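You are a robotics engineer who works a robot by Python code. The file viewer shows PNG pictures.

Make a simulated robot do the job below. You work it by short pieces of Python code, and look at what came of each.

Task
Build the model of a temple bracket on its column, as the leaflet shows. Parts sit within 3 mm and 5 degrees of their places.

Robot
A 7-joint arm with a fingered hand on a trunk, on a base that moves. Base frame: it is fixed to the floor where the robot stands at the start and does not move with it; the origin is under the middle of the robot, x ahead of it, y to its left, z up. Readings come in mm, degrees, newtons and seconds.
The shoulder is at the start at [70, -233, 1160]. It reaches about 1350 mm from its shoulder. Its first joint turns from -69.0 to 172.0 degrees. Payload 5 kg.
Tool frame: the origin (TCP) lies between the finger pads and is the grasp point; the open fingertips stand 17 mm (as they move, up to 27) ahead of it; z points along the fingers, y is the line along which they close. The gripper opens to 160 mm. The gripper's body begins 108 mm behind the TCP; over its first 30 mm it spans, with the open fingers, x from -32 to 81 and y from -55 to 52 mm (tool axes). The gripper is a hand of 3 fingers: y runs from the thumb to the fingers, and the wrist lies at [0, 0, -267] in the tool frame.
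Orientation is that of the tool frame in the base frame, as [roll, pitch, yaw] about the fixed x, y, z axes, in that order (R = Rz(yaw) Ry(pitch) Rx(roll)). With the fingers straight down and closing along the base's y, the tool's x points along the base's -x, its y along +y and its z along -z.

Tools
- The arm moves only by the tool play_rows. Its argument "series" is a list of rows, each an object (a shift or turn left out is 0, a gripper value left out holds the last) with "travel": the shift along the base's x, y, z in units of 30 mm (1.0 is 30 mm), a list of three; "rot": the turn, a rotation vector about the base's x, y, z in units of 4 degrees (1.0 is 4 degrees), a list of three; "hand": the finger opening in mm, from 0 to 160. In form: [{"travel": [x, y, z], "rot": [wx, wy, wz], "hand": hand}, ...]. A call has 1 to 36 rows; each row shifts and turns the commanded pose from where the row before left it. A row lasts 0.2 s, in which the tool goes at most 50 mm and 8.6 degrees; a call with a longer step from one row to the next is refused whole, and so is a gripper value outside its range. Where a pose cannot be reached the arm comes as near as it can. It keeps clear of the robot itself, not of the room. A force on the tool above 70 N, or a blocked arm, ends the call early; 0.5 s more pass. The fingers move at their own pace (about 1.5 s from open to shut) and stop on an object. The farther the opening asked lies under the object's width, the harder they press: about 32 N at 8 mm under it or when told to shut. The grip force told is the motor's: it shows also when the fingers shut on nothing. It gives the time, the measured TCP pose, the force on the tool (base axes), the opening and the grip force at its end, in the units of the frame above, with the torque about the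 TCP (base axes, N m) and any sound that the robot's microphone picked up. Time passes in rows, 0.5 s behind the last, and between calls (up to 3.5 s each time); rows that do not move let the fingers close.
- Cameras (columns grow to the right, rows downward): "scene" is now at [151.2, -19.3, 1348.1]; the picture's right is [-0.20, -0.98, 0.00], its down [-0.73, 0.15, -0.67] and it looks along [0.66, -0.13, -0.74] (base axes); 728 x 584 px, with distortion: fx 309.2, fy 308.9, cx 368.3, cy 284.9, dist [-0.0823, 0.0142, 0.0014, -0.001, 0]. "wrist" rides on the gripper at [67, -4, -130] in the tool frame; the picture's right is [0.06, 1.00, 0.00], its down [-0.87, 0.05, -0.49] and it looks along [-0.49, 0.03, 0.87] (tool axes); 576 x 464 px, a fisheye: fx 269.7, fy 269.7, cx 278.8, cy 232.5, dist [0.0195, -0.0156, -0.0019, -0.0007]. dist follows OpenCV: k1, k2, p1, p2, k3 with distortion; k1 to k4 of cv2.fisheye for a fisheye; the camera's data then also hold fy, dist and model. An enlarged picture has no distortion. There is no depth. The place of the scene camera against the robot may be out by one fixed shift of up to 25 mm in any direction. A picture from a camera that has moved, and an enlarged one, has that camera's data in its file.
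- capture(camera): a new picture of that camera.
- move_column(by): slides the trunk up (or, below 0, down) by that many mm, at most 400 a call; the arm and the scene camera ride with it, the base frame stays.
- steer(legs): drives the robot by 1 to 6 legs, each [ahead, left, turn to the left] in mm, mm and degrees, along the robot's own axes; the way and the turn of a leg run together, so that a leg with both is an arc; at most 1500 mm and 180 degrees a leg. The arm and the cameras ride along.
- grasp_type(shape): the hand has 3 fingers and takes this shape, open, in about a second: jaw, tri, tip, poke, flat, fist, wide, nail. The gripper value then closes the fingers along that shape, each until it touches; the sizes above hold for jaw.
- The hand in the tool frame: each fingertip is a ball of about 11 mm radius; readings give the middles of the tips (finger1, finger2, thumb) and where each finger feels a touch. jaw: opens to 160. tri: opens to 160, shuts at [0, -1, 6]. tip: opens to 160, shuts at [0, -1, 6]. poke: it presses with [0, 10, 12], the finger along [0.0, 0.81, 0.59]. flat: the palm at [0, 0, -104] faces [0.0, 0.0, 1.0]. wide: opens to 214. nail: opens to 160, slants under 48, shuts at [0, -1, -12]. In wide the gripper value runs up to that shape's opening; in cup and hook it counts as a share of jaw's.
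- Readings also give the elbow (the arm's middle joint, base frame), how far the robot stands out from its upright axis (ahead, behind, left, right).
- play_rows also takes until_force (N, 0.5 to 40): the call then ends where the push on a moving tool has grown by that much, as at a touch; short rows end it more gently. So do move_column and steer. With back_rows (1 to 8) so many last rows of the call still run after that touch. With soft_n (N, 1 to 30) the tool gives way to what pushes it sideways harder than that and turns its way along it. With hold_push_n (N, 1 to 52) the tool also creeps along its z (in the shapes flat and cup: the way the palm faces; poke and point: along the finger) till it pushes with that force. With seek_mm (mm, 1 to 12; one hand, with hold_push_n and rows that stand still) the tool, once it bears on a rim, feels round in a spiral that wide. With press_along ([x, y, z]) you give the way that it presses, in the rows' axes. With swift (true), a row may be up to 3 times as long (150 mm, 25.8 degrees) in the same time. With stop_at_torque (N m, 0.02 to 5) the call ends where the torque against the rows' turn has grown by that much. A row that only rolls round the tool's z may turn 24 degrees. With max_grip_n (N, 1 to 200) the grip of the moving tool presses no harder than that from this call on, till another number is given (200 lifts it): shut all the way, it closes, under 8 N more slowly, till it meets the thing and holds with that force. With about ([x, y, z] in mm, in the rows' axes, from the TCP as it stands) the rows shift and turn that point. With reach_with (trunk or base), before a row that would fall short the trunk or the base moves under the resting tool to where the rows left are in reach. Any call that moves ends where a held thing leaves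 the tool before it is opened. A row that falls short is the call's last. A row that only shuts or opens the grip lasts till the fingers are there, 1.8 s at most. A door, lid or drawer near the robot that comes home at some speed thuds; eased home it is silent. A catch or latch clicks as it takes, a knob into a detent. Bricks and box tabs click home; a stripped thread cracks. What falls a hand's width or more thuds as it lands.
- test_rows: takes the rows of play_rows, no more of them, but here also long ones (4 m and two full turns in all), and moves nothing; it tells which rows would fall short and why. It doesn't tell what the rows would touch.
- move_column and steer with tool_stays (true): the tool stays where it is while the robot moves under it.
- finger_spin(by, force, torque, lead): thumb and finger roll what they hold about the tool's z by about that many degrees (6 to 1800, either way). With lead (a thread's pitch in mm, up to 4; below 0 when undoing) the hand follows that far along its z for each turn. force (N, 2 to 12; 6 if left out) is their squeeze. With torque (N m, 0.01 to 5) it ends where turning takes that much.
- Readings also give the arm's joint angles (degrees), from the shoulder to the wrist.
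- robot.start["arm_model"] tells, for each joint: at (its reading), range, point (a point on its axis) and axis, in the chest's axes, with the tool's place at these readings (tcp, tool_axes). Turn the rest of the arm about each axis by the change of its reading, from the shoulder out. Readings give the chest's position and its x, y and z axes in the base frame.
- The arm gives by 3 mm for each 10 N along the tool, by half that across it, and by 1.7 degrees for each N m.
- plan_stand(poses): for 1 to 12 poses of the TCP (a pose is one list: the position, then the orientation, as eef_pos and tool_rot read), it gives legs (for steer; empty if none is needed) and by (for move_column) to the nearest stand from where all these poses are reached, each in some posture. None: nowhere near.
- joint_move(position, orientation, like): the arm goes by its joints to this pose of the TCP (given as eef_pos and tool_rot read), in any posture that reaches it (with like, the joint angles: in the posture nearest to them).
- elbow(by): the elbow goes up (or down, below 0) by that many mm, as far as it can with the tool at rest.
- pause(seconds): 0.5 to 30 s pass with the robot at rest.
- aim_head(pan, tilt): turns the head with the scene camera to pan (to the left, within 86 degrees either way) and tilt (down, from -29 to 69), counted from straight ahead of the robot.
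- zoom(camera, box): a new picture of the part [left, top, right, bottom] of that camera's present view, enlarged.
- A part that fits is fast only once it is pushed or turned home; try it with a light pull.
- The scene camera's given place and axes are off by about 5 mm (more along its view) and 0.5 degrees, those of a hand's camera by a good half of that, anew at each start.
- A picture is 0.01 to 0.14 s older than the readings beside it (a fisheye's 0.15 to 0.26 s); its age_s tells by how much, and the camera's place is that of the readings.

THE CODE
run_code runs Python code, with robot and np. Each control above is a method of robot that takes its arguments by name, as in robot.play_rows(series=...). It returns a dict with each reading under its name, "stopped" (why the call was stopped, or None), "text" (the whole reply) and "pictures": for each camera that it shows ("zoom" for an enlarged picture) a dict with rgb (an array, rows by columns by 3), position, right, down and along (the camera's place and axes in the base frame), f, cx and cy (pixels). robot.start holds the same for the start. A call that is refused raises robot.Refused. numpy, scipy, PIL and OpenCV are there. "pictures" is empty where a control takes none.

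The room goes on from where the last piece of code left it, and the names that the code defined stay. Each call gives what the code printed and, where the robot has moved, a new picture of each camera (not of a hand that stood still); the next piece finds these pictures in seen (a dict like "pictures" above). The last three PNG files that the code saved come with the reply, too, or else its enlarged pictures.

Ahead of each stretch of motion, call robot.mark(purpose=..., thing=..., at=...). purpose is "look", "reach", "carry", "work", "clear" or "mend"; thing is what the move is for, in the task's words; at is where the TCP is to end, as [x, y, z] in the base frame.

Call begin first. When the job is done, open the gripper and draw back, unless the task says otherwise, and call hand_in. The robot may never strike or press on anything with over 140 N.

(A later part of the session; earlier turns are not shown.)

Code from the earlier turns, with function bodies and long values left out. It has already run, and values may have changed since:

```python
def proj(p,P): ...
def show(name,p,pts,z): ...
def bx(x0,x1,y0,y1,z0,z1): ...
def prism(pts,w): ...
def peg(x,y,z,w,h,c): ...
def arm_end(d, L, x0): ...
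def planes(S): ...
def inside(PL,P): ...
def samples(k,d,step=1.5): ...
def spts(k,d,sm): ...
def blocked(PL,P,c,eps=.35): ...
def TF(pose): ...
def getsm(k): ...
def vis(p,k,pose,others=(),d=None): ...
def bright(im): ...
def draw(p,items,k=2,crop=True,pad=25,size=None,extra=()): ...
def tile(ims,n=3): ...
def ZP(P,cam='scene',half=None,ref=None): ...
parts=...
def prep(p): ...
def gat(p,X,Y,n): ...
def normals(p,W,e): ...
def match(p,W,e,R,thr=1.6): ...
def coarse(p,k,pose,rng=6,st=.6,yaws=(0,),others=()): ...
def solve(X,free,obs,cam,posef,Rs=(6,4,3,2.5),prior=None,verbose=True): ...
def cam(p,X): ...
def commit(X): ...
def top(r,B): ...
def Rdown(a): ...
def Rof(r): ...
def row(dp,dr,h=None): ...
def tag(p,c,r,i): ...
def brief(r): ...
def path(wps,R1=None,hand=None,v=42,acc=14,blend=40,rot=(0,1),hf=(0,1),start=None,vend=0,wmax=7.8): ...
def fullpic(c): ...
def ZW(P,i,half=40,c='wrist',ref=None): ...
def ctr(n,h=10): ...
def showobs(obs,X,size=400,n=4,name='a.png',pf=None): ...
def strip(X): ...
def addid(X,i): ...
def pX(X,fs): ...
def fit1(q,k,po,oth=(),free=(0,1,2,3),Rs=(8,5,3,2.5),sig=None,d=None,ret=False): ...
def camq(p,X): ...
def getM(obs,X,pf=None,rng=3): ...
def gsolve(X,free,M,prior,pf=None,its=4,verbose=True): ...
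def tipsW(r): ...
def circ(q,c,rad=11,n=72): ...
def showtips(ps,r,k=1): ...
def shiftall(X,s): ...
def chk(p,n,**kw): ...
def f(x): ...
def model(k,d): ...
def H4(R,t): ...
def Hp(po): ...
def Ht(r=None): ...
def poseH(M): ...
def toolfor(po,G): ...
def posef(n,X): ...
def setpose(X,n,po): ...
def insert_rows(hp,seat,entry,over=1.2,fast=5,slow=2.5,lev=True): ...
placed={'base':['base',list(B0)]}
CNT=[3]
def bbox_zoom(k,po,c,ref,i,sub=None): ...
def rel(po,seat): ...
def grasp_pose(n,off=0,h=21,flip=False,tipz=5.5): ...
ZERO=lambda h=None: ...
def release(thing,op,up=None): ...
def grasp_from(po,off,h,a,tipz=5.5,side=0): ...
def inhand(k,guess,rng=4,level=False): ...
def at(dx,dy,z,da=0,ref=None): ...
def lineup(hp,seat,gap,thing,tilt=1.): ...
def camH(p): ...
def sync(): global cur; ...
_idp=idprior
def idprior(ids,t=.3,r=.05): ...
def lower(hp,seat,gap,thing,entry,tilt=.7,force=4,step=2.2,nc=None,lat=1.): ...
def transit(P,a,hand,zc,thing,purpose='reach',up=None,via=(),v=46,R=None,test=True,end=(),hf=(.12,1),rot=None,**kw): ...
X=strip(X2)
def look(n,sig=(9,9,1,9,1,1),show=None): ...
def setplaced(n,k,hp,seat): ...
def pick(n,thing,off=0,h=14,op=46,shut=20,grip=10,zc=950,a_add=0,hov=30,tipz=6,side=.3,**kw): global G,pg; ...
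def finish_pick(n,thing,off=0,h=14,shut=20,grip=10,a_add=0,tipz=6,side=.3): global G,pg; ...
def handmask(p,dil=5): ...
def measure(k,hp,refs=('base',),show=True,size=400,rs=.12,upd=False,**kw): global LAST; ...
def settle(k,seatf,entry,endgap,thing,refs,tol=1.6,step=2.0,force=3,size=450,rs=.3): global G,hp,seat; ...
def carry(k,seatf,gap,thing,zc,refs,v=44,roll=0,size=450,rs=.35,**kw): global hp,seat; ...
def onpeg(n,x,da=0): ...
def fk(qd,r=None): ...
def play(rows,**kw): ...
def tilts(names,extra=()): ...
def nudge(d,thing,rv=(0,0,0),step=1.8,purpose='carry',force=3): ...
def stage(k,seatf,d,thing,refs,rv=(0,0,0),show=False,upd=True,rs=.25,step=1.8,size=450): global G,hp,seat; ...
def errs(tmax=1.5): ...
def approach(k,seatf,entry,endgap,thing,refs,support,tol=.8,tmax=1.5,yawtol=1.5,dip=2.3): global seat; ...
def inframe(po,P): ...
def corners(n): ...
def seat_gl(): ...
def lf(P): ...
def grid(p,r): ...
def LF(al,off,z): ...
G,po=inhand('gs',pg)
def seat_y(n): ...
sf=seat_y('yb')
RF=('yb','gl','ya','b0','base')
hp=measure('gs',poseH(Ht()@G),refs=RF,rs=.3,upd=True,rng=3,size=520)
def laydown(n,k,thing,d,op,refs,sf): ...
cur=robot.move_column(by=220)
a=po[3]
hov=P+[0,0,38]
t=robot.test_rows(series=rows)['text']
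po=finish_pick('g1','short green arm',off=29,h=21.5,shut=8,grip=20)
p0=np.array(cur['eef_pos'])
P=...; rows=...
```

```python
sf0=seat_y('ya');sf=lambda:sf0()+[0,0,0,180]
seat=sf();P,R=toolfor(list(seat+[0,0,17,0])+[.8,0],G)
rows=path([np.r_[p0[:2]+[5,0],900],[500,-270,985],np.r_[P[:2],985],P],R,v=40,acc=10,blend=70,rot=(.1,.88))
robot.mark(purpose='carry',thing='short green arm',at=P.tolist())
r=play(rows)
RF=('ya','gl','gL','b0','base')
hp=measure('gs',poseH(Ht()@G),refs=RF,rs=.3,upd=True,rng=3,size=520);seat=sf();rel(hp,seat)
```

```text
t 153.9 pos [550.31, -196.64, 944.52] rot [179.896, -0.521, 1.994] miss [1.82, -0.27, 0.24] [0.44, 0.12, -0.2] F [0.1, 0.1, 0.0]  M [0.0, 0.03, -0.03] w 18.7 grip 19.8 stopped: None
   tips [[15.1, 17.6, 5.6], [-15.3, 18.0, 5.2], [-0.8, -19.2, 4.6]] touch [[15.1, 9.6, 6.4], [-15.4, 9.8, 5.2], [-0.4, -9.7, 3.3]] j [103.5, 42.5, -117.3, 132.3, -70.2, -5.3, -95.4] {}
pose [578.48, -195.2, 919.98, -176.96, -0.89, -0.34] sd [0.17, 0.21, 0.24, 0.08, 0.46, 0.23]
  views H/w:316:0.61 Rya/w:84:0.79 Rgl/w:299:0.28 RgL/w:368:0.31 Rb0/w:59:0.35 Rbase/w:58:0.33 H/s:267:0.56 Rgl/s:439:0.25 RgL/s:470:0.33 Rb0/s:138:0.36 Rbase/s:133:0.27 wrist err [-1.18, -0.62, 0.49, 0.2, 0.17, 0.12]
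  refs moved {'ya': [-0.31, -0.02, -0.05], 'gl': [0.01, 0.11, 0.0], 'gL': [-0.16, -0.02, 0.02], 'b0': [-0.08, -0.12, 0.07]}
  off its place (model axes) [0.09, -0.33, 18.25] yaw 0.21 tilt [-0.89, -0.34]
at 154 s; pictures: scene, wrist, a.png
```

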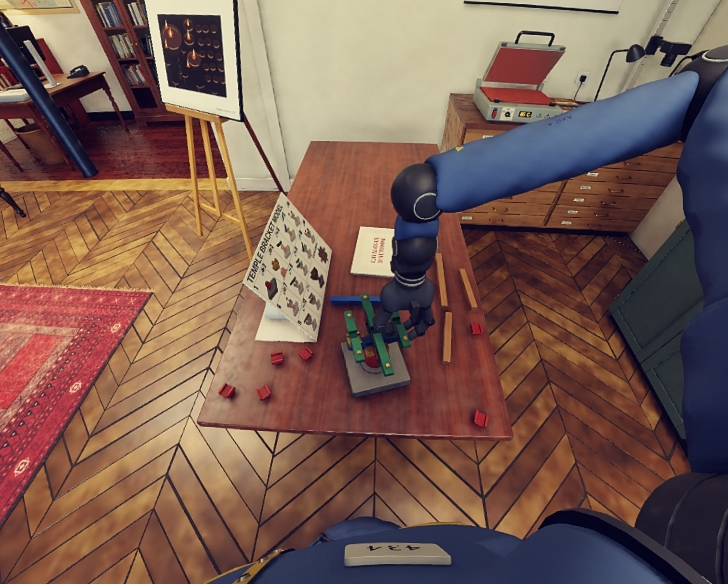

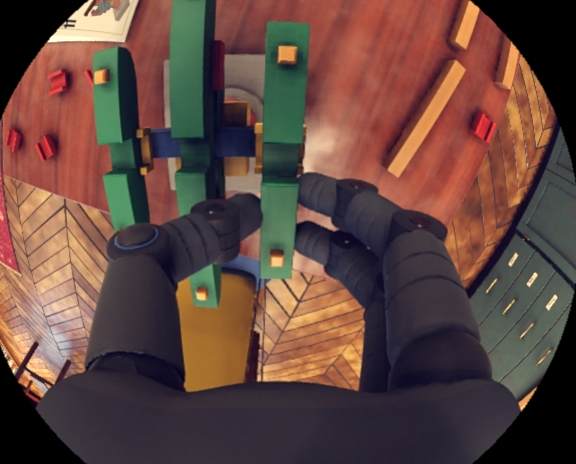

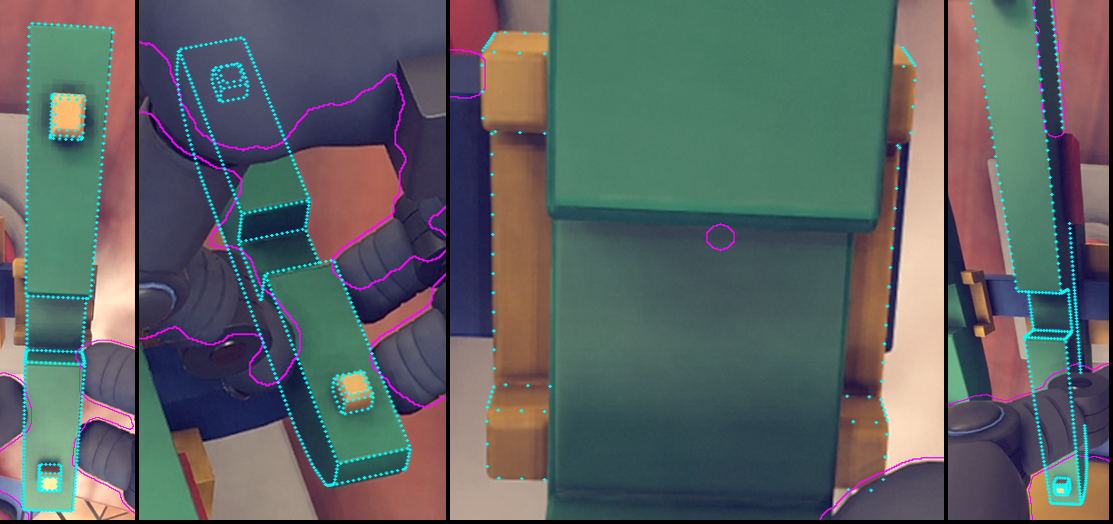

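```python
ok=approach('gs',sf,8,.5,'short green arm',RF,['b0','gL'],tol=.7,tmax=1.0,yawtol=.8,dip=2.8)
```

```text
t 155.2 pos [549.05, -195.52, 936.21] rot [179.801, -0.622, 2.058] miss [-1.17, 0.74, 0.04] [-0.09, -0.1, 0.27] F [0.9, 0.1, 0.1]  M [0.02, 0.03, -0.03] w 18.7 grip 19.9 stopped: None
   tips [[15.1, 17.6, 5.6], [-15.3, 18.0, 5.2], [-0.8, -19.2, 4.6]] touch [[16.0, 10.2, 6.4], [-14.8, 10.1, 5.3], [0.3, -9.8, 3.8]] j [102.7, 42.3, -117.5, 132.0, -69.9, -6.2, -95.6] {}
pose [577.83, -194.54, 911.16, -177.13, -1.29, -0.66] sd [0.16, 0.2, 0.23, 0.08, 0.43, 0.22]
  views H/w:316:0.34 Rya/w:86:0.93 Rgl/w:305:0.24 RgL/w:361:0.34 Rb0/w:59:0.14 Rbase/w:67:0.56 H/s:265:0.32 Rgl/s:425:0.22 RgL/s:469:0.30 Rb0/s:126:0.31 Rbase/s:130:0.26 wrist err [-0.6, -1.57, -0.2, 0.2, 0.17, 0.01]
  refs moved {'ya': [-0.01, 0.16, -0.01], 'gl': [-0.01, 0.07, -0.01], 'gL': [-0.03, 0.01, 0.01], 'b0': [-0.01, 0.02, -0.01]}
  off its place (model axes) [-0.52, 0.23, 9.37] yaw 0.04 tilt [-1.29, -0.66]
t 156.2 pos [549.98, -195.18, 931.85] rot [179.776, -0.589, 2.059] miss [0.67, 0.43, -0.19] [-0.03, 0.03, 0.03] F [-0.1, 0.7, -1.0]  M [0.02, 0.01, -0.03] w 18.7 grip 19.9 stopped: None
   tips [[15.1, 17.6, 5.6], [-15.3, 18.0, 5.2], [-0.8, -19.2, 4.6]] touch [[15.1, 10.1, 5.5], [-15.4, 10.3, 5.1], [-0.6, -9.9, 4.0]] j [102.3, 42.3, -117.6, 131.7, -69.8, -6.5, -95.8] {}
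pose [578.59, -194.21, 907.42, -177.13, -1.33, -0.83] sd [0.16, 0.2, 0.23, 0.08, 0.42, 0.22]
  views H/w:317:0.31 Rya/w:80:0.85 Rgl/w:307:0.34 RgL/w:356:0.37 Rb0/w:66:0.20 Rbase/w:64:0.48 H/s:266:0.33 Rya/s:21:0.49 Rgl/s:425:0.27 RgL/s:468:0.29 Rb0/s:119:0.31 Rbase/s:126:0.25 wrist err [-0.72, -1.59, 0.42, 0.19, 0.18, 0.05]
  refs moved {'ya': [0.1, 0.0, -0.34], 'gl': [-0.02, 0.09, 0.0], 'gL': [-0.02, 0.05, 0.06], 'b0': [0.02, 0.08, 0.07]}
  off its place (model axes) [0.26, 0.52, 5.63] yaw 0.05 tilt [-1.33, -0.83]
   b0 [0.17, -0.25, 0.21, -0.38, -0.09, 0.99] 106 121
   gL [0.11, 0.16, 0.09, 0.09, 0.21, -0.17] 390 467
t 157.1 pos [551.6, -195.09, 928.03] rot [179.857, -0.601, 2.057] miss [1.69, 0.25, 1.31] [0.08, -0.01, -0.0] F [-0.2, 0.3, 1.0]  M [-0.02, -0.03, 0.0] w 18.7 grip 20.4 stopped: None
   tips [[15.1, 17.6, 5.6], [-15.3, 18.0, 5.2], [-0.8, -19.2, 4.6]] touch [[14.7, 9.6, 6.2], [-15.1, 9.9, 5.0], [-0.2, -10.0, 4.2]] j [101.9, 42.3, -117.8, 131.6, -69.6, -7.0, -96.0] {}
pose [578.91, -194.64, 902.95, -177.0, -1.18, -0.3] sd [0.16, 0.2, 0.23, 0.08, 0.43, 0.22]
  views H/w:318:0.33 Rya/w:54:0.87 Rgl/w:299:0.25 RgL/w:360:0.42 Rb0/w:61:0.27 Rbase/w:36:0.83 H/s:263:0.37 Rya/s:26:0.53 Rgl/s:424:0.36 RgL/s:478:0.42 Rb0/s:113:0.36 Rbase/s:123:0.28 wrist err [-2.19, -1.83, -0.03, 0.13, 0.13, 0.11]
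  refs moved {'ya': [-0.57, -0.26, -0.17], 'gl': [0.11, -0.07, 0.06], 'gL': [0.09, -0.14, 0.14], 'b0': [0.27, 0.07, 0.11]}
  off its place (model axes) [0.91, 0.26, 1.13] yaw 0.12 tilt [-1.18, -0.3]
   b0 [-0.0, -0.21, 0.02, -0.45, -0.52, 0.61] 100 114
   gL [0.06, 0.13, 0.02, 0.01, 0.6, -0.35] 391 471
at 157 s; pictures: scene, wrist, a.png
```

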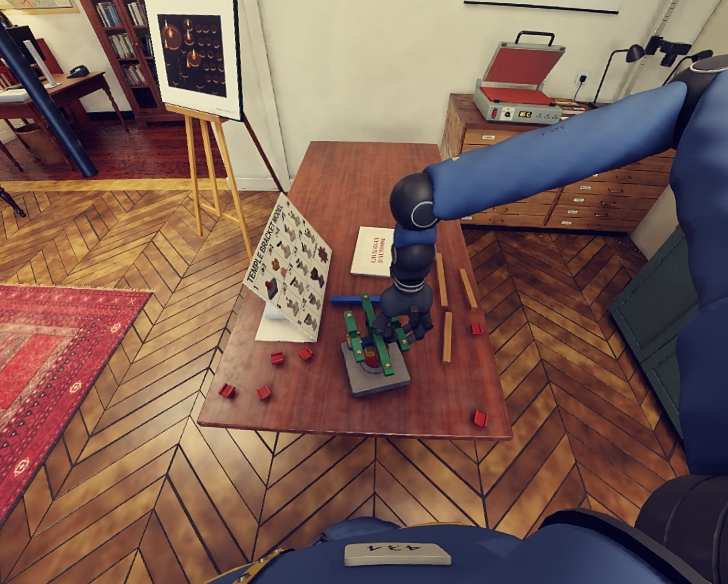

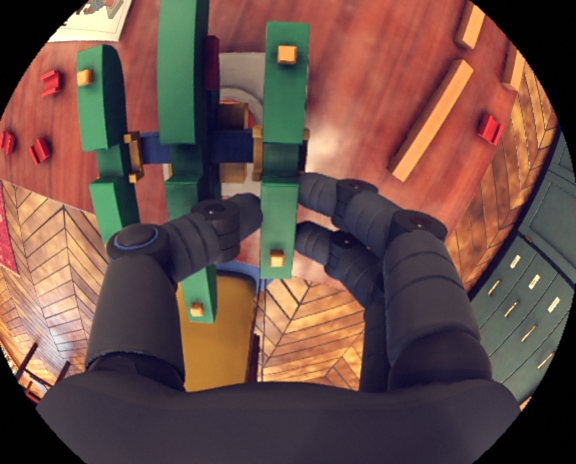

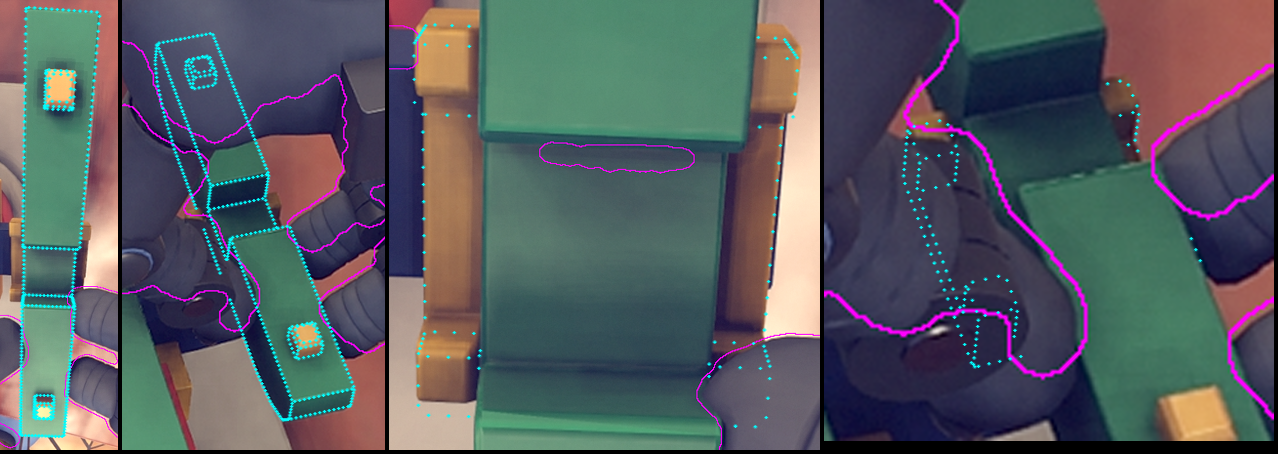

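```python
placed['ya'][1]=[579.0,-194.9,889.3,3.4]
hp=measure('gs',hp,refs=RF,rs=.4,upd=True,size=520)
for n in('gL','gl','ya','yb','b0'): print(n,inframe(placed['gl'][1],np.array(placed[n][1][:3])),round(placed[n][1][3],2))
print('held',inframe(placed['gl'][1],hp[:3]))
```

```text
pose [579.02, -194.7, 902.9, -177.03, -1.22, -0.29] sd [0.18, 0.21, 0.23, 0.08, 0.43, 0.22]
  views H/w:319:0.42 Rya/w:56:0.76 Rgl/w:303:0.25 RgL/w:363:0.40 Rb0/w:60:0.24 Rbase/w:33:0.59 H/s:264:0.36 Rya/s:26:0.53 Rgl/s:421:0.34 RgL/s:478:0.44 Rb0/s:114:0.34 Rbase/s:124:0.25 wrist err [-2.19, -1.93, 0.01, 0.14, 0.1, 0.09]
  refs moved {'ya': [-1.07, -0.12, 0.09], 'gl': [0.11, -0.06, -0.0], 'gL': [0.13, -0.05, 0.01], 'b0': [0.14, -0.02, 0.02]}
gL [-0.2  54.18  0.06] 2.93
gl [0. 0. 0.] 2.89
ya [ -0.69 -53.97 -12.5 ] 3.49
yb [ -0.58  54.4  -12.55] 2.66
b0 [  0.19   0.47 -37.83] 93.43
held [  0.42 -53.71   1.08]
at 157 s; pictures: a.png
```

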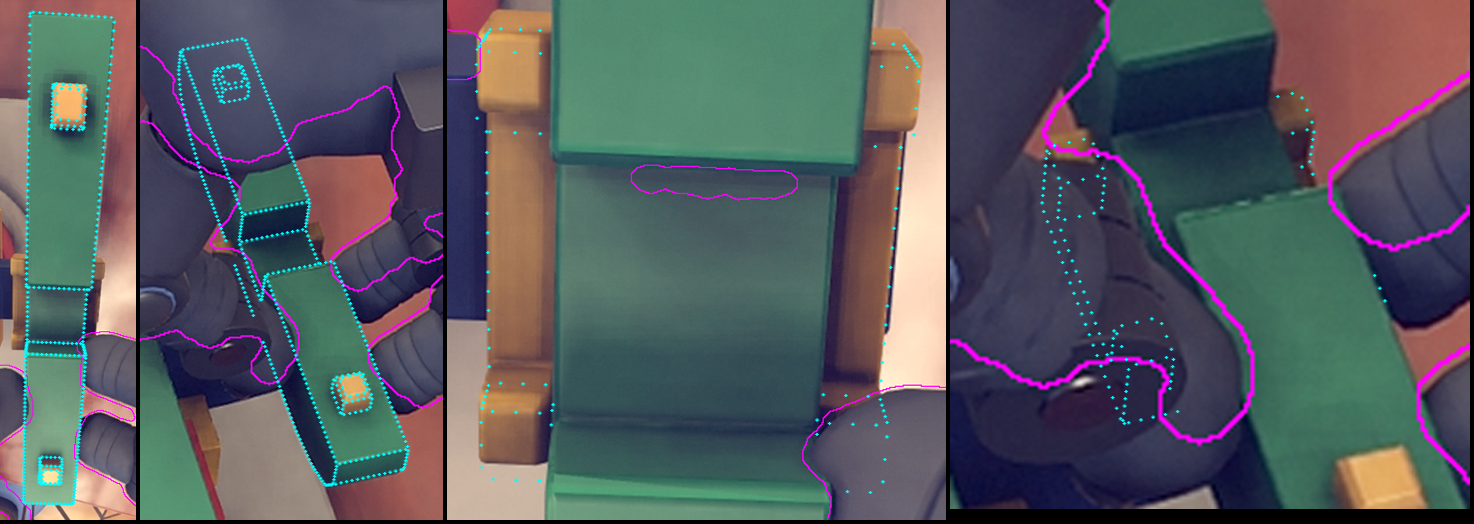

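```python
def _measure0(k,hp,refs=('base',),sig=(5,5,5,5,4,4),rng=2,cams=('wrist','scene'),show=True,lrefs=(),rs=.08,size=400,level=False):
    CNT[0]+=1;iw,is_='w%d'%CNT[0],'s%d'%CNT[0];Y={a:b for a,b in X.items() if a[0]!='_'};hp=np.array(list(hp)+[0]*(6-len(hp)),float)
    fr_=setpose(Y,'H',hp);prr={f:(Y[f],s_) for f,s_ in zip(fr_,sig)}
    a=addid(Y,iw);b=addid(Y,is_);prr.update(_idp(a,.9,.2));prr.update(_idp(b,.06,.01));fr_+=a+b
    for n in refs:
        ff=setpose(Y,'R'+n,placed[n][1])[:4];fr_+=ff;prr.update({f:(Y[f],.1 if n=='base' else rs) for f in ff})
    obs=[];st_=[(kk,po) for n,(kk,po) in placed.items()]
    for c in cams:
        ref=fullpic(c);i=iw if c=='wrist' else is_
        p=bbox_zoom(k,hp,c,ref,i)
        if p is not None: obs.append((p,k,'H',st_))
        for n in refs:
            kk,po=placed[n];p=bbox_zoom(kk,po,c,ref,i)
            if p is not None: obs.append((p,kk,'R'+n,[(k,hp)]+[(k2,p2) for n2,(k2,p2) in placed.items() if n2!=n]))
    # one common shift of all standing parts in the hand picture
    a_,b_=[x.ravel() for x in np.meshgrid(np.arange(-3.5,3.51,.2),np.arange(-3.5,3.51,.2))];sc=np.zeros(len(a_))
    for p,kk,nm,oth in obs:
        if p['cam']!='wrist' or nm in('H','Rbase'): continue
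        q=camq(p,Y);sm,W,e_=vis(q,kk,posef(nm,Y),oth)
        if len(W)<10: continue
        uv,t,n_=normals(q,W,e_);m=~p['mask'][uv[:,1].astype(int),uv[:,0].astype(int)]
        if m.sum()<10: continue
        W,uv,n_=W[m],uv[m],n_[m];Jx=proj(q,W+[1,0,0])-uv;Jy=proj(q,W+[0,1,0])-uv
        g=np.linalg.norm(gat(q,uv[:,0:1]+Jx[:,0:1]*a_+Jy[:,0:1]*b_,uv[:,1:2]+Jx[:,1:2]*a_+Jy[:,1:2]*b_,n_),axis=2)
        sc+=np.sqrt(np.minimum(g,15)).sum(0)
    if sc.max()>0: i=sc.argmax();Y[iw+':dx'],Y[iw+':dy']=-a_[i],-b_[i]
    M=[]
    for p,kk,nm,oth in obs:
        try:
            q=camq(p,Y);po=posef(nm,Y)
            if nm=='H': po=list(np.array(po)+[Y[iw+':dx'],Y[iw+':dy'],0,0,0,0]) if rng>2.6 else po
            sm,W,e_=vis(q,kk,po,oth);uv=proj(q,W).astype(int)
            if (~p['mask'][uv[:,1],uv[:,0]]).sum()<30: continue
            po=coarse(q,kk,po,rng=rng if nm=='H' else 1.0,st=.2,others=oth,yaws=(-2,-1,0,1,2) if nm=='H' and kk in('red','yel') else (0,))
            po,I=fit1(q,kk,po,oth,Rs=(7,5,3,2.5) if nm=='H' else (4,3,2.5),ret=True,free=range(6) if nm=='H' and not level else range(4),sig=[2,2,1.5,2,3,3] if nm=='H' else [1,1,.5,.5,1,1])
            _,sm,uv,n_,w,P=I['M'][0];g=np.abs(I['r'])<1.8
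            if g.sum()>15: M.append((p,kk,nm,sm[g],uv[g],n_[g],w[g],P[g]))
        except Exception as ex: pass
    Y=gsolve(Y,fr_,M,prr,verbose=False)
    global LAST;LAST=(Y,M,obs,iw)
placed['ya'][1]=[579.0,-194.9,889.3,3.4]
g=laydown('gR','gs','short green arm',np.array([0,0,-.6]),27,RF,sf)
def report(names):
    for n in names: print('  ',n,inframe(placed['gl'][1],np.array(placed[n][1][:3])),round(placed[n][1][3],2))
report(('gL','gl','gR','ya','yb','b0'))
```

```text
t 158.6 pos [550.64, -196.73, 926.7] rot [179.912, -0.714, 1.939] miss [-0.96, -1.64, -0.73] [0.06, -0.11, -0.12] F [-0.7, -0.1, -0.1]  M [-0.03, 0.01, -0.02] w 28.3 grip 0.0 stopped: None
   tips [[14.9, 22.8, 5.5], [-14.6, 22.7, 5.2], [0.3, -25.5, 4.3]] touch None j [101.7, 42.3, -117.8, 131.5, -69.6, -7.1, -96.0] {}
pose [579.35, -194.81, 901.9, -176.81, -0.1, 0.08] sd [0.15, 0.19, 0.22, 0.08, 0.4, 0.22]
  views H/w:340:0.39 Rya/w:90:0.86 Rgl/w:319:0.26 RgL/w:344:0.28 Rb0/w:64:0.27 Rbase/w:46:0.60 H/s:309:0.22 Rya/s:37:0.39 Rgl/s:398:0.28 RgL/s:466:0.34 Rb0/s:110:0.26 Rbase/s:125:0.34 wrist err [-0.91, -0.28, -0.71, 0.13, 0.26, 0.14]
  refs moved {'ya': [-0.05, 0.21, -0.43], 'gl': [-0.07, 0.05, 0.01], 'gL': [-0.06, 0.31, 0.1], 'b0': [-0.16, -0.06, -0.0]}
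  off its place (model axes) [0.51, -0.06, 0.08] yaw 0.29 tilt [-0.1, 0.08]
   gL [-0.17 54.44  0.06] 3.03
   gl [0. 0. 0.] 2.9
   gR [  0.79 -53.89   0.08] -176.81
   ya [  0.4  -53.74 -12.51] 2.97
   yb [ -0.5   54.34 -12.55] 2.66
   b0 [  0.09   0.36 -37.81] 93.43
at 159 s; pictures: scene, wrist, a.png
```

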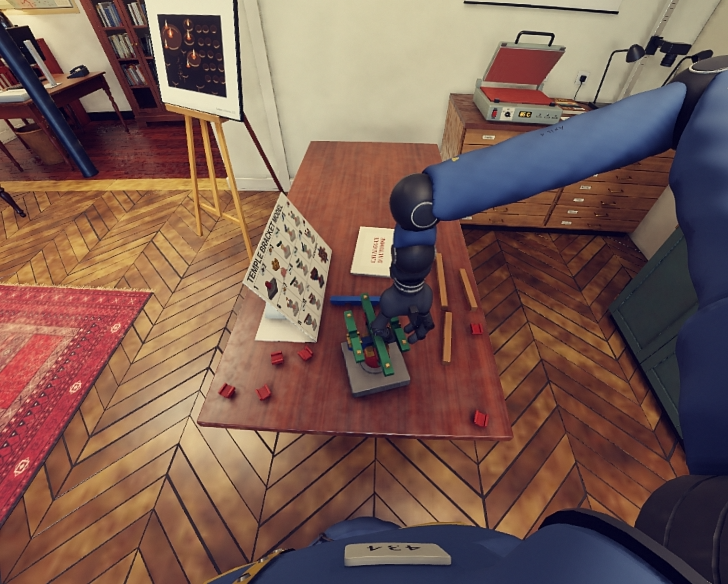

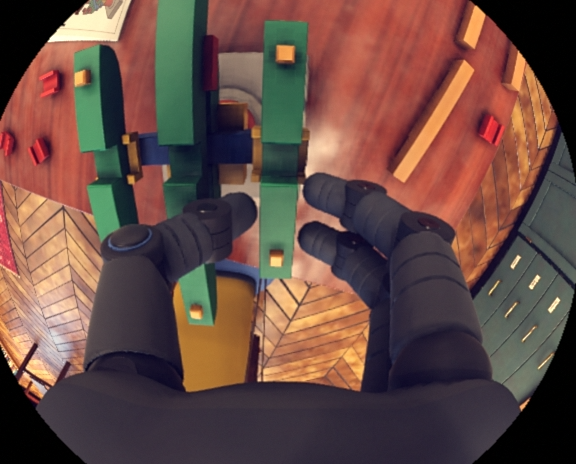

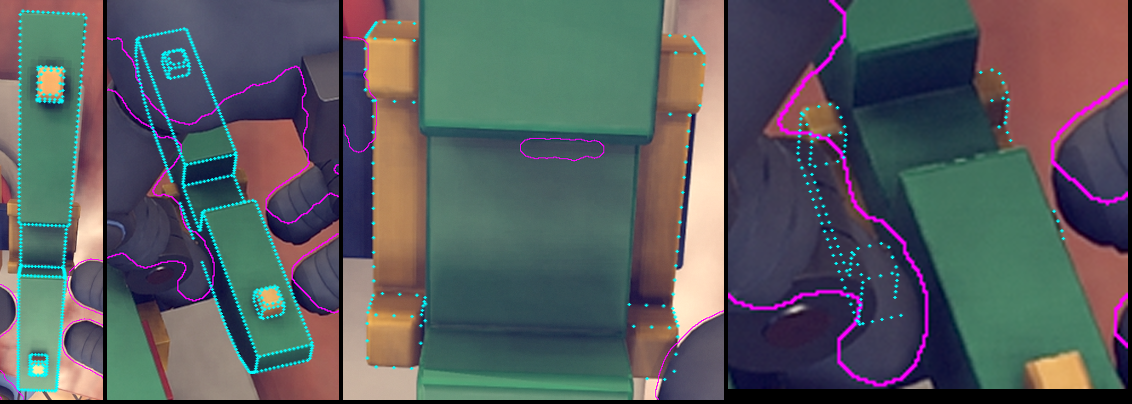

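```python
po=pick('bl','long blue arm',off=94,h=20,op=32,shut=6,grip=32,zc=990,hov=38,hf=(.15,1))
```

```text
21 rows; every row is in reach
t 163.3 pos [829.34, -65.16, 802.97] rot [179.977, -0.117, -102.027] miss [-0.78, -0.95, -1.5] [-0.11, 0.05, 0.18] F [-0.1, -0.2, -0.5]  M [0.0, 0.0, -0.01] w 34.1 grip 0.0 stopped: None
   tips [[15.0, 26.1, 5.9], [-14.9, 27.3, 6.2], [-0.9, -28.2, 3.8]] touch None j [88.9, 19.7, -113.7, 82.9, -66.0, 1.6, -14.1] {}
bl seen at [0.89, -1.43, 0.09, 0.07] 202 0.07
t 165.6 pos [829.97, -65.69, 766.91] rot [179.777, -0.09, -102.518] miss [-0.93, -0.08, 0.35] [-0.04, 0.24, -0.38] F [0.3, -0.4, -0.3]  M [-0.04, 0.03, 0.01] w 17.2 grip 32.4 stopped: None
   tips [[15.5, 17.7, 5.9], [-14.8, 17.9, 4.9], [-0.5, -16.6, 3.4]] touch [[15.0, 9.5, 6.0], [-15.4, 9.6, 4.3], [0.3, -10.3, 3.1]] j [86.3, 18.9, -114.3, 80.2, -64.3, 0.6, -15.2] {}
in hand: pose [810.36, -156.86, 741.88, 77.94, 0.01, 0.23] in tool [93.21 -0.71 25.17] n 154 med 0.13 sd [1.11, 0.96, 0.9, 0.11, 2.64, 1.22]
at 166 s; pictures: scene, wrist, c.png
```

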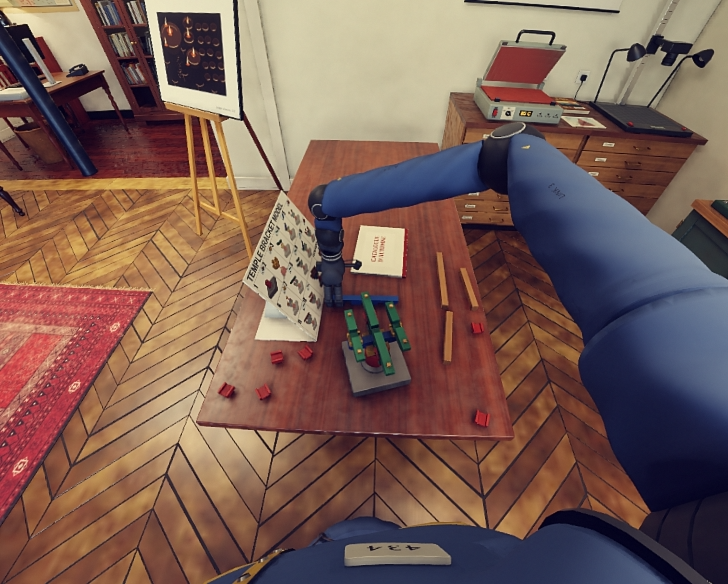

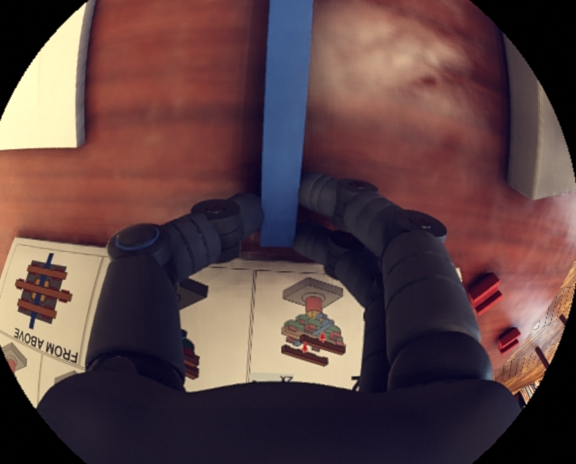

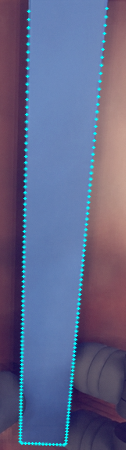

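```python
G=np.linalg.inv(Ht())@Hp([810.2,-157.3,740.6,77.94,0,0])
robot.mark(purpose='carry',thing='long blue arm',at=(np.array(cur['eef_pos'])+[0,0,60]).tolist())
r=play(path([np.array(cur['eef_pos'])+[0,0,60]],v=20,acc=6))
hp=measure('bl',poseH(Ht()@G),refs=('base',),rng=3,size=520,sig=(3,3,6,3,3,4))
```

```text
t 167.2 pos [831.02, -66.49, 827.56] rot [179.902, 0.128, -102.577] miss [1.05, -0.8, 0.65] [0.19, -0.17, -0.06] F [0.8, 0.0, -1.3]  M [0.05, -0.01, 0.01] w 16.9 grip 31.9 stopped: None
   tips [[15.5, 17.7, 5.9], [-14.8, 17.9, 4.9], [-0.5, -16.6, 3.4]] touch [[15.5, 10.5, 6.5], [-14.7, 10.1, 5.4], [-0.5, -10.0, 3.9]] j [90.9, 20.2, -113.1, 84.4, -67.2, 2.9, -12.9] {}
pose [812.24, -155.51, 798.09, 77.95, -1.86, -1.16] sd [0.35, 0.21, 0.35, 0.15, 0.58, 0.2]
  views H/w:157:0.51 Rbase/w:116:0.57 H/s:477:0.15 Rbase/s:122:0.34 wrist err [-0.37, 0.59, -0.84, 0.11, 0.01, -0.09]
  refs moved {}
at 167 s; pictures: scene, wrist, a.png
```

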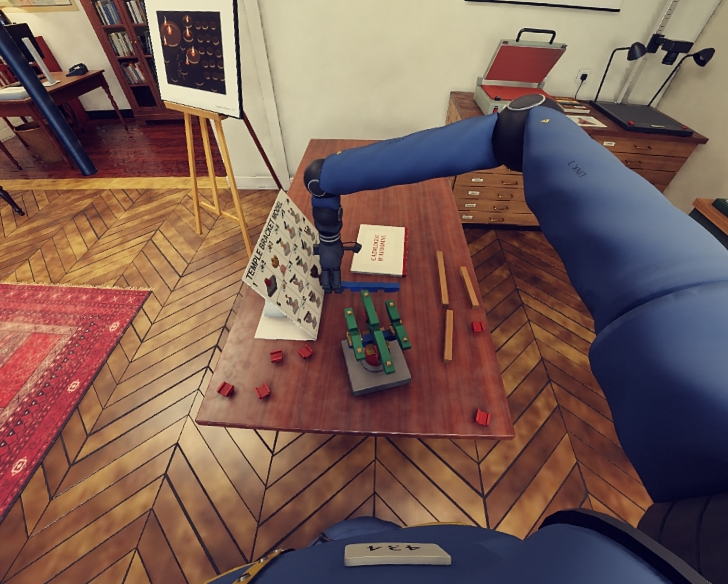

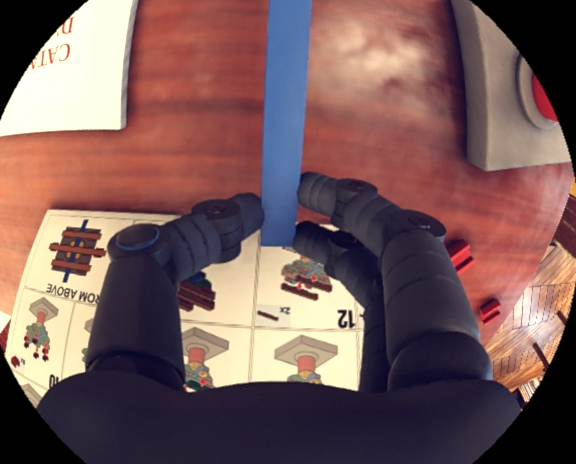

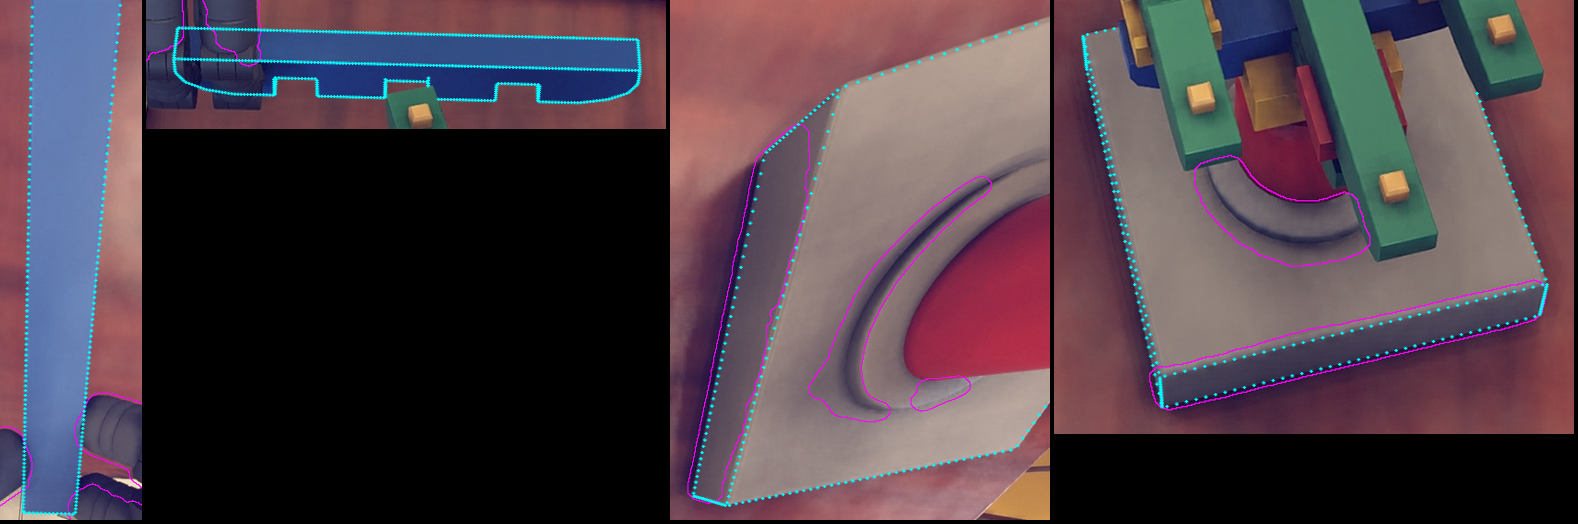

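```python
G=np.linalg.inv(Ht())@Hp(hp)
def seat_bl():
    gl=np.array(placed['gl'][1]);P={n:inframe(gl,np.array(placed[n][1][:3])) for n in('gL','gl','gR','ya','yb')}
    w=np.array([1,1.5,1,.4,.4]);xs=np.array([p[0] for p in P.values()]);ys=np.array([p[1] for p in P.values()])
    b,a_=np.polyfit(ys,xs,1,w=w);lat=np.mean([P['gL'][1]-54,0,P['gR'][1]+54])
    return at(a_,lat,gl[2],90-np.degrees(np.arctan(b)),gl)
print(seat_bl())
RF=('gl','gL','gR','base')
hp=carry('bl',seat_bl,31,'long blue arm',1003,RF,v=36,size=520,rs=.25);report(('gL','gl','gR'))
```

```text
[ 575.95 -140.84  901.82   93.4 ]
15 rows; every row is in reach
t 170.6 pos [571.47, -49.65, 960.59] rot [177.885, -1.097, -87.087] miss [0.25, -0.25, 0.15] [-0.06, 0.17, 0.02] F [0.1, 0.2, -0.4]  M [0.06, -0.01, 0.02] w 16.9 grip 31.9 stopped: None
   tips [[15.5, 17.7, 5.9], [-14.8, 17.9, 4.9], [-0.5, -16.6, 3.4]] touch [[15.1, 10.3, 6.1], [-13.9, 10.6, 4.6], [-0.2, -10.1, 4.1]] j [104.7, 24.4, -114.0, 124.5, -68.9, 3.0, 4.5] {}
pose [576.09, -141.66, 934.6, 93.54, -0.31, -0.52] sd [0.25, 0.17, 0.24, 0.11, 0.43, 0.2]
  views H/w:145:0.95 Rgl/w:378:0.43 RgL/w:410:0.39 RgR/w:378:0.54 Rbase/w:66:0.36 H/s:416:0.09 Rgl/s:417:0.28 RgL/s:262:0.41 RgR/s:379:0.29 Rbase/s:123:0.32 wrist err [-0.94, 1.06, 4.1, 0.03, -0.04, 0.05]
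  refs moved {'gl': [-0.12, -0.06, -0.01], 'gL': [-0.06, -0.05, -0.06], 'gR': [-0.21, -0.03, -0.0]}
  off its place (model axes) [0.22, -0.78, 32.79] yaw 0.20 tilt [-0.31, -0.52]
   gL [-0.12 54.45  0.05] 2.97
   gl [0. 0. 0.] 2.89
   gR [  0.72 -53.85   0.01] -176.81
at 171 s; pictures: scene, wrist, a.png
```

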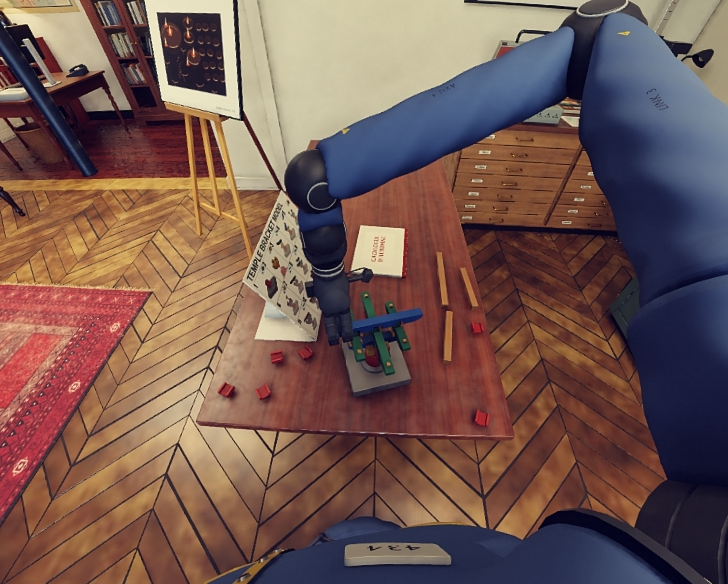

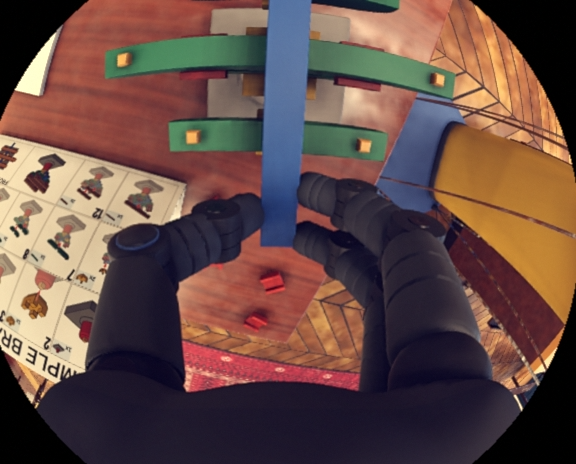

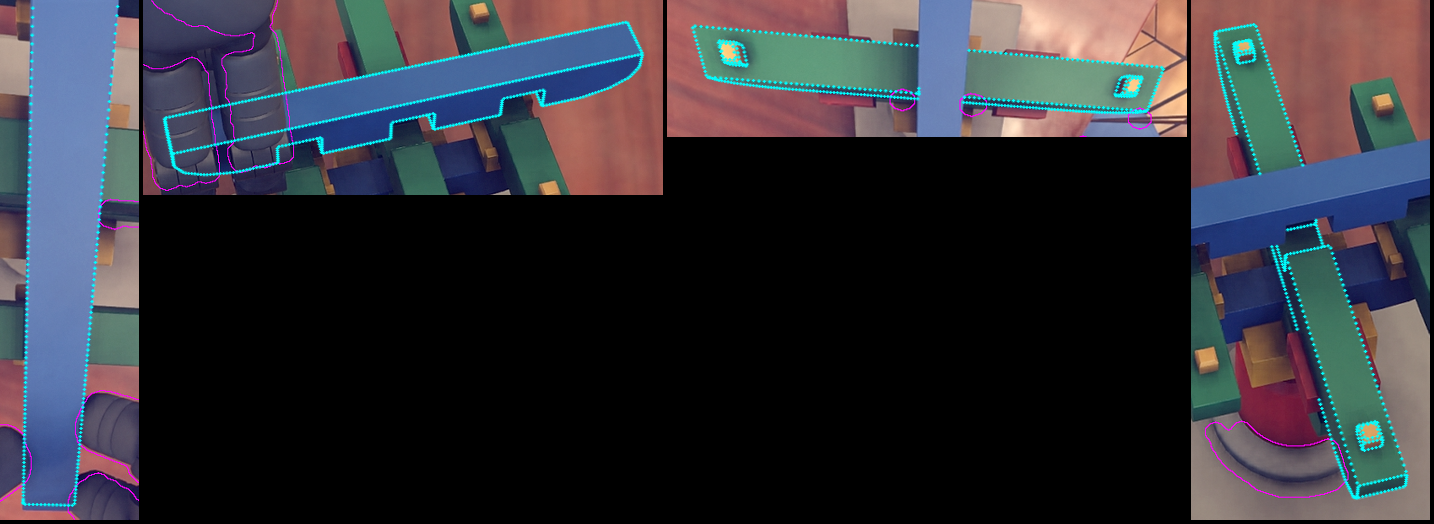

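```python
print(cur['eef_pos']);sync();print(cur['eef_pos'])
hp=measure('bl',hp,refs=RF,rs=.25,upd=True,size=520);seat=seat_bl();rel(hp,seat);report(('gL','gl','gR'))
print([o[0]['age_s'] for o in LAST[2]])
```

```text
[571.47, -49.65, 960.59]
[571.47, -49.65, 960.59]
pose [576.04, -141.67, 934.57, 93.54, -0.31, -0.52] sd [0.25, 0.17, 0.24, 0.11, 0.43, 0.19]
  views H/w:146:0.96 Rgl/w:367:0.43 RgL/w:396:0.37 RgR/w:384:0.54 Rbase/w:66:0.42 H/s:418:0.09 Rgl/s:415:0.29 RgL/s:262:0.41 RgR/s:383:0.27 Rbase/s:123:0.32 wrist err [-1.02, 1.06, 4.04, 0.03, -0.05, 0.06]
  refs moved {'gl': [-0.08, -0.02, -0.01], 'gL': [-0.07, -0.02, -0.0], 'gR': [-0.02, -0.0, -0.0]}
  off its place (model axes) [0.23, -0.79, 32.75] yaw 0.18 tilt [-0.31, -0.52]
   gL [-0.11 54.45  0.04] 2.97
   gl [0. 0. 0.] 2.88
   gR [  0.79 -53.84  -0.04] -176.82
[0.243, 0.243, 0.243, 0.243, 0.243, 0.046, 0.046, 0.046, 0.046, 0.046]
at 171 s; pictures: a.png
```

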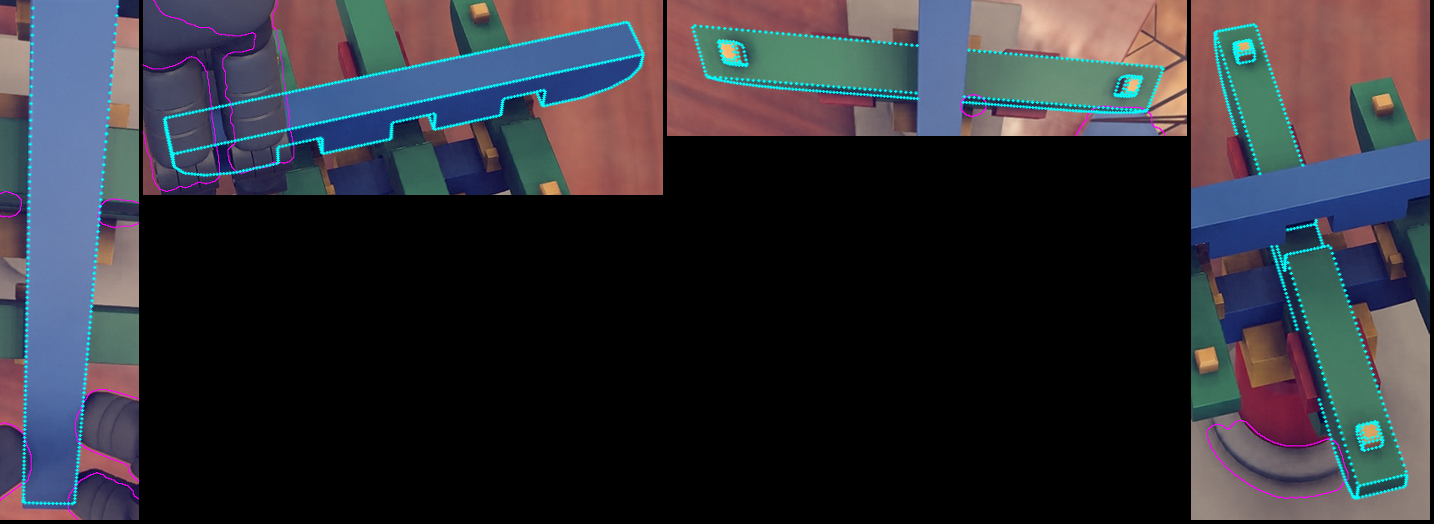

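```python
cur=robot.pause(seconds=.5);sync();print(cur['eef_pos'],cur['raw'],cur['chest position'])
hp=measure('bl',hp,refs=RF,rs=.25,upd=True,size=520,rng=3);seat=seat_bl();rel(hp,seat);report(('gL','gl','gR'))
```

```text
[571.43, -49.31, 960.71] ([570.9, -49.3, 962.4], [178.1, -1.1, -87.0]) [6.7, -3.5, 1366.0]
pose [576.27, -141.4, 934.26, 93.55, -0.4, -0.5] sd [0.24, 0.16, 0.21, 0.1, 0.42, 0.17]
  views H/w:155:0.27 Rgl/w:346:0.39 RgL/w:400:0.33 RgR/w:353:0.37 Rbase/w:66:0.24 H/s:419:0.07 Rgl/s:417:0.26 RgL/s:262:0.34 RgR/s:384:0.21 Rbase/s:123:0.30 wrist err [-0.74, -0.02, 0.45, 0.06, 0.05, 0.0]
  refs moved {'gl': [-0.02, 0.07, 0.0], 'gL': [0.01, 0.12, -0.01], 'gR': [0.0, 0.01, 0.01]}
  off its place (model axes) [0.48, -0.59, 32.43] yaw 0.20 tilt [-0.4, -0.5]
   gL [-0.08 54.51  0.04] 2.96
   gl [0. 0. 0.] 2.89
   gR [  0.81 -53.89  -0.07] -176.81
at 171 s; pictures: scene, wrist, a.png
```

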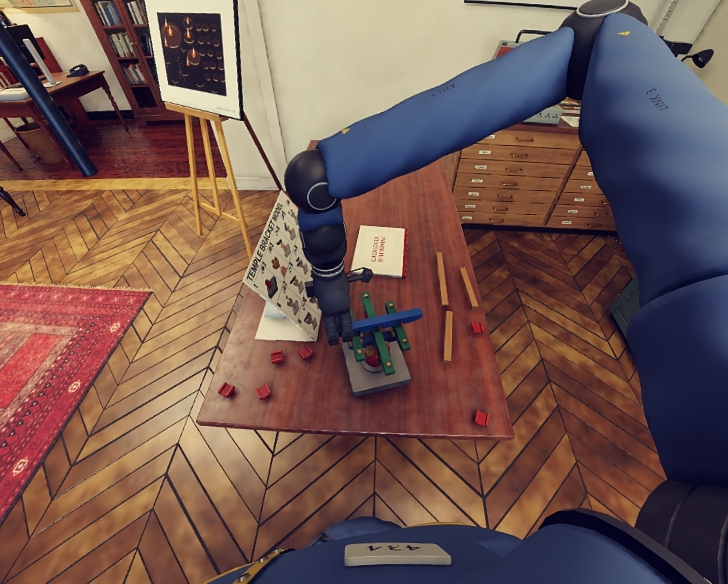

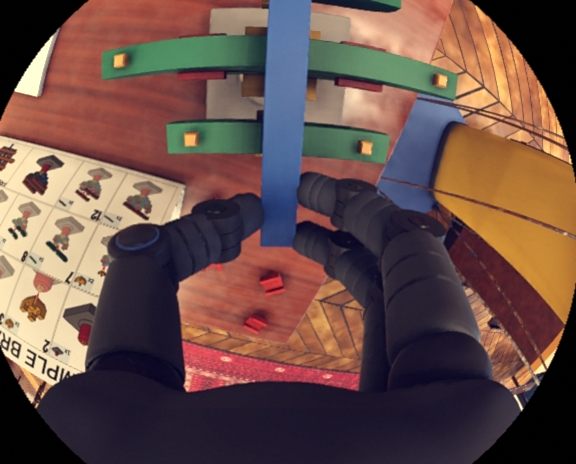

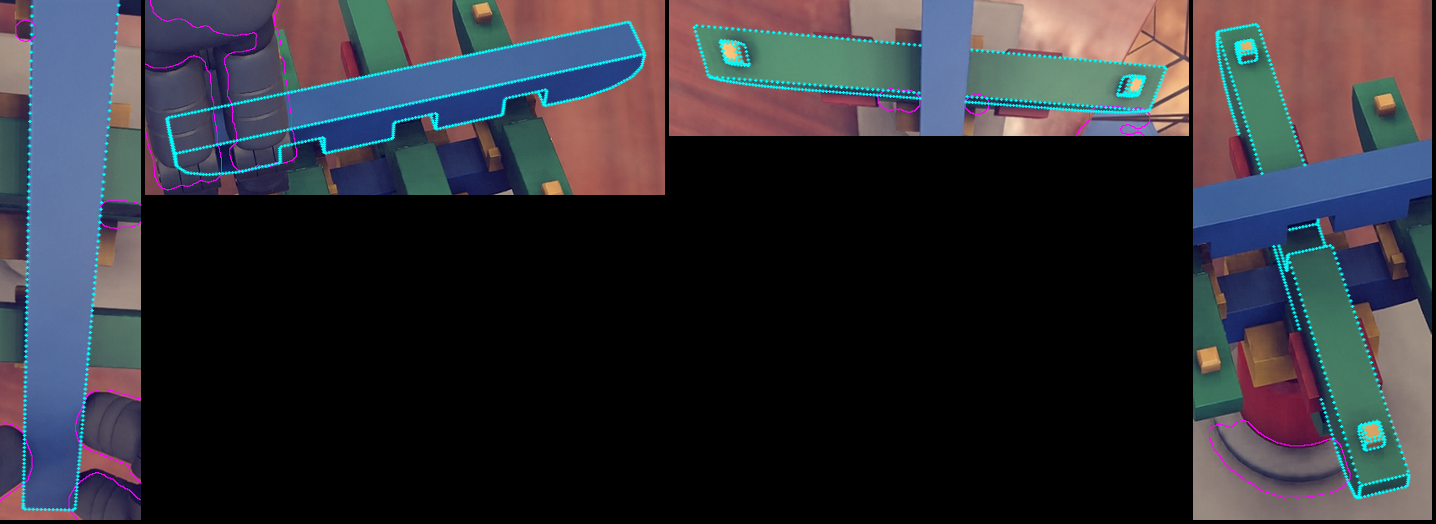

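```python
_play2=play
def play(rows,**kw):
    if 'hand' not in rows[-1] or any(abs(v)>0 for v in rows[-1]['travel']): rows=(list(rows)+[ZERO(),ZERO()])[:36]
    return _play2(rows,**kw)
seat=seat_bl();e,gap,rv=errs(.4)
stage('bl',seat_bl,[*(e*.9),-(gap-15)],'long blue arm',RF,rv,step=3,show=True,size=520);report(('gL','gl','gR'))
```

```text
t 173.0 pos [571.86, -47.83, 943.33] rot [177.976, -1.049, -87.079] miss [0.45, 0.78, 0.63] [0.41, -0.36, 0.2] F [0.0, -0.1, -0.8] [0.49, -0.34, -0.56] M [0.03, 0.06, -0.01] w 16.9 grip 32.0 stopped: None
   tips [[15.5, 17.7, 5.9], [-14.8, 17.9, 4.9], [-0.5, -16.6, 3.4]] touch [[14.5, 9.3, 6.1], [-14.9, 9.9, 4.5], [-0.1, -10.3, 3.5]] j [103.4, 23.8, -115.2, 123.8, -68.0, 1.5, 4.2] {}
pose [576.16, -139.87, 916.76, 93.48, -0.36, -0.24] sd [0.25, 0.19, 0.24, 0.1, 0.46, 0.19]
  views H/w:156:0.30 Rgl/w:389:0.31 RgL/w:398:0.35 Rbase/w:67:0.40 H/s:378:0.08 Rgl/s:394:0.28 RgL/s:261:0.38 RgR/s:386:0.20 Rbase/s:118:0.30 wrist err [-0.88, 0.12, -0.09, 0.04, 0.17, -0.02]
  refs moved {'gl': [-0.02, 0.77, 0.12], 'gL': [-0.08, -0.05, 0.23], 'gR': [0.15, -0.06, 0.15]}
  off its place (model axes) [0.41, 0.72, 14.95] yaw 0.02 tilt [-0.36, -0.24]
   gL [-0.07 53.69  0.05] 3.19
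   gl [0. 0. 0.] 3.0
   gR [  0.82 -54.73  -0.03] -176.66
at 173 s; pictures: scene, wrist, a.png
```

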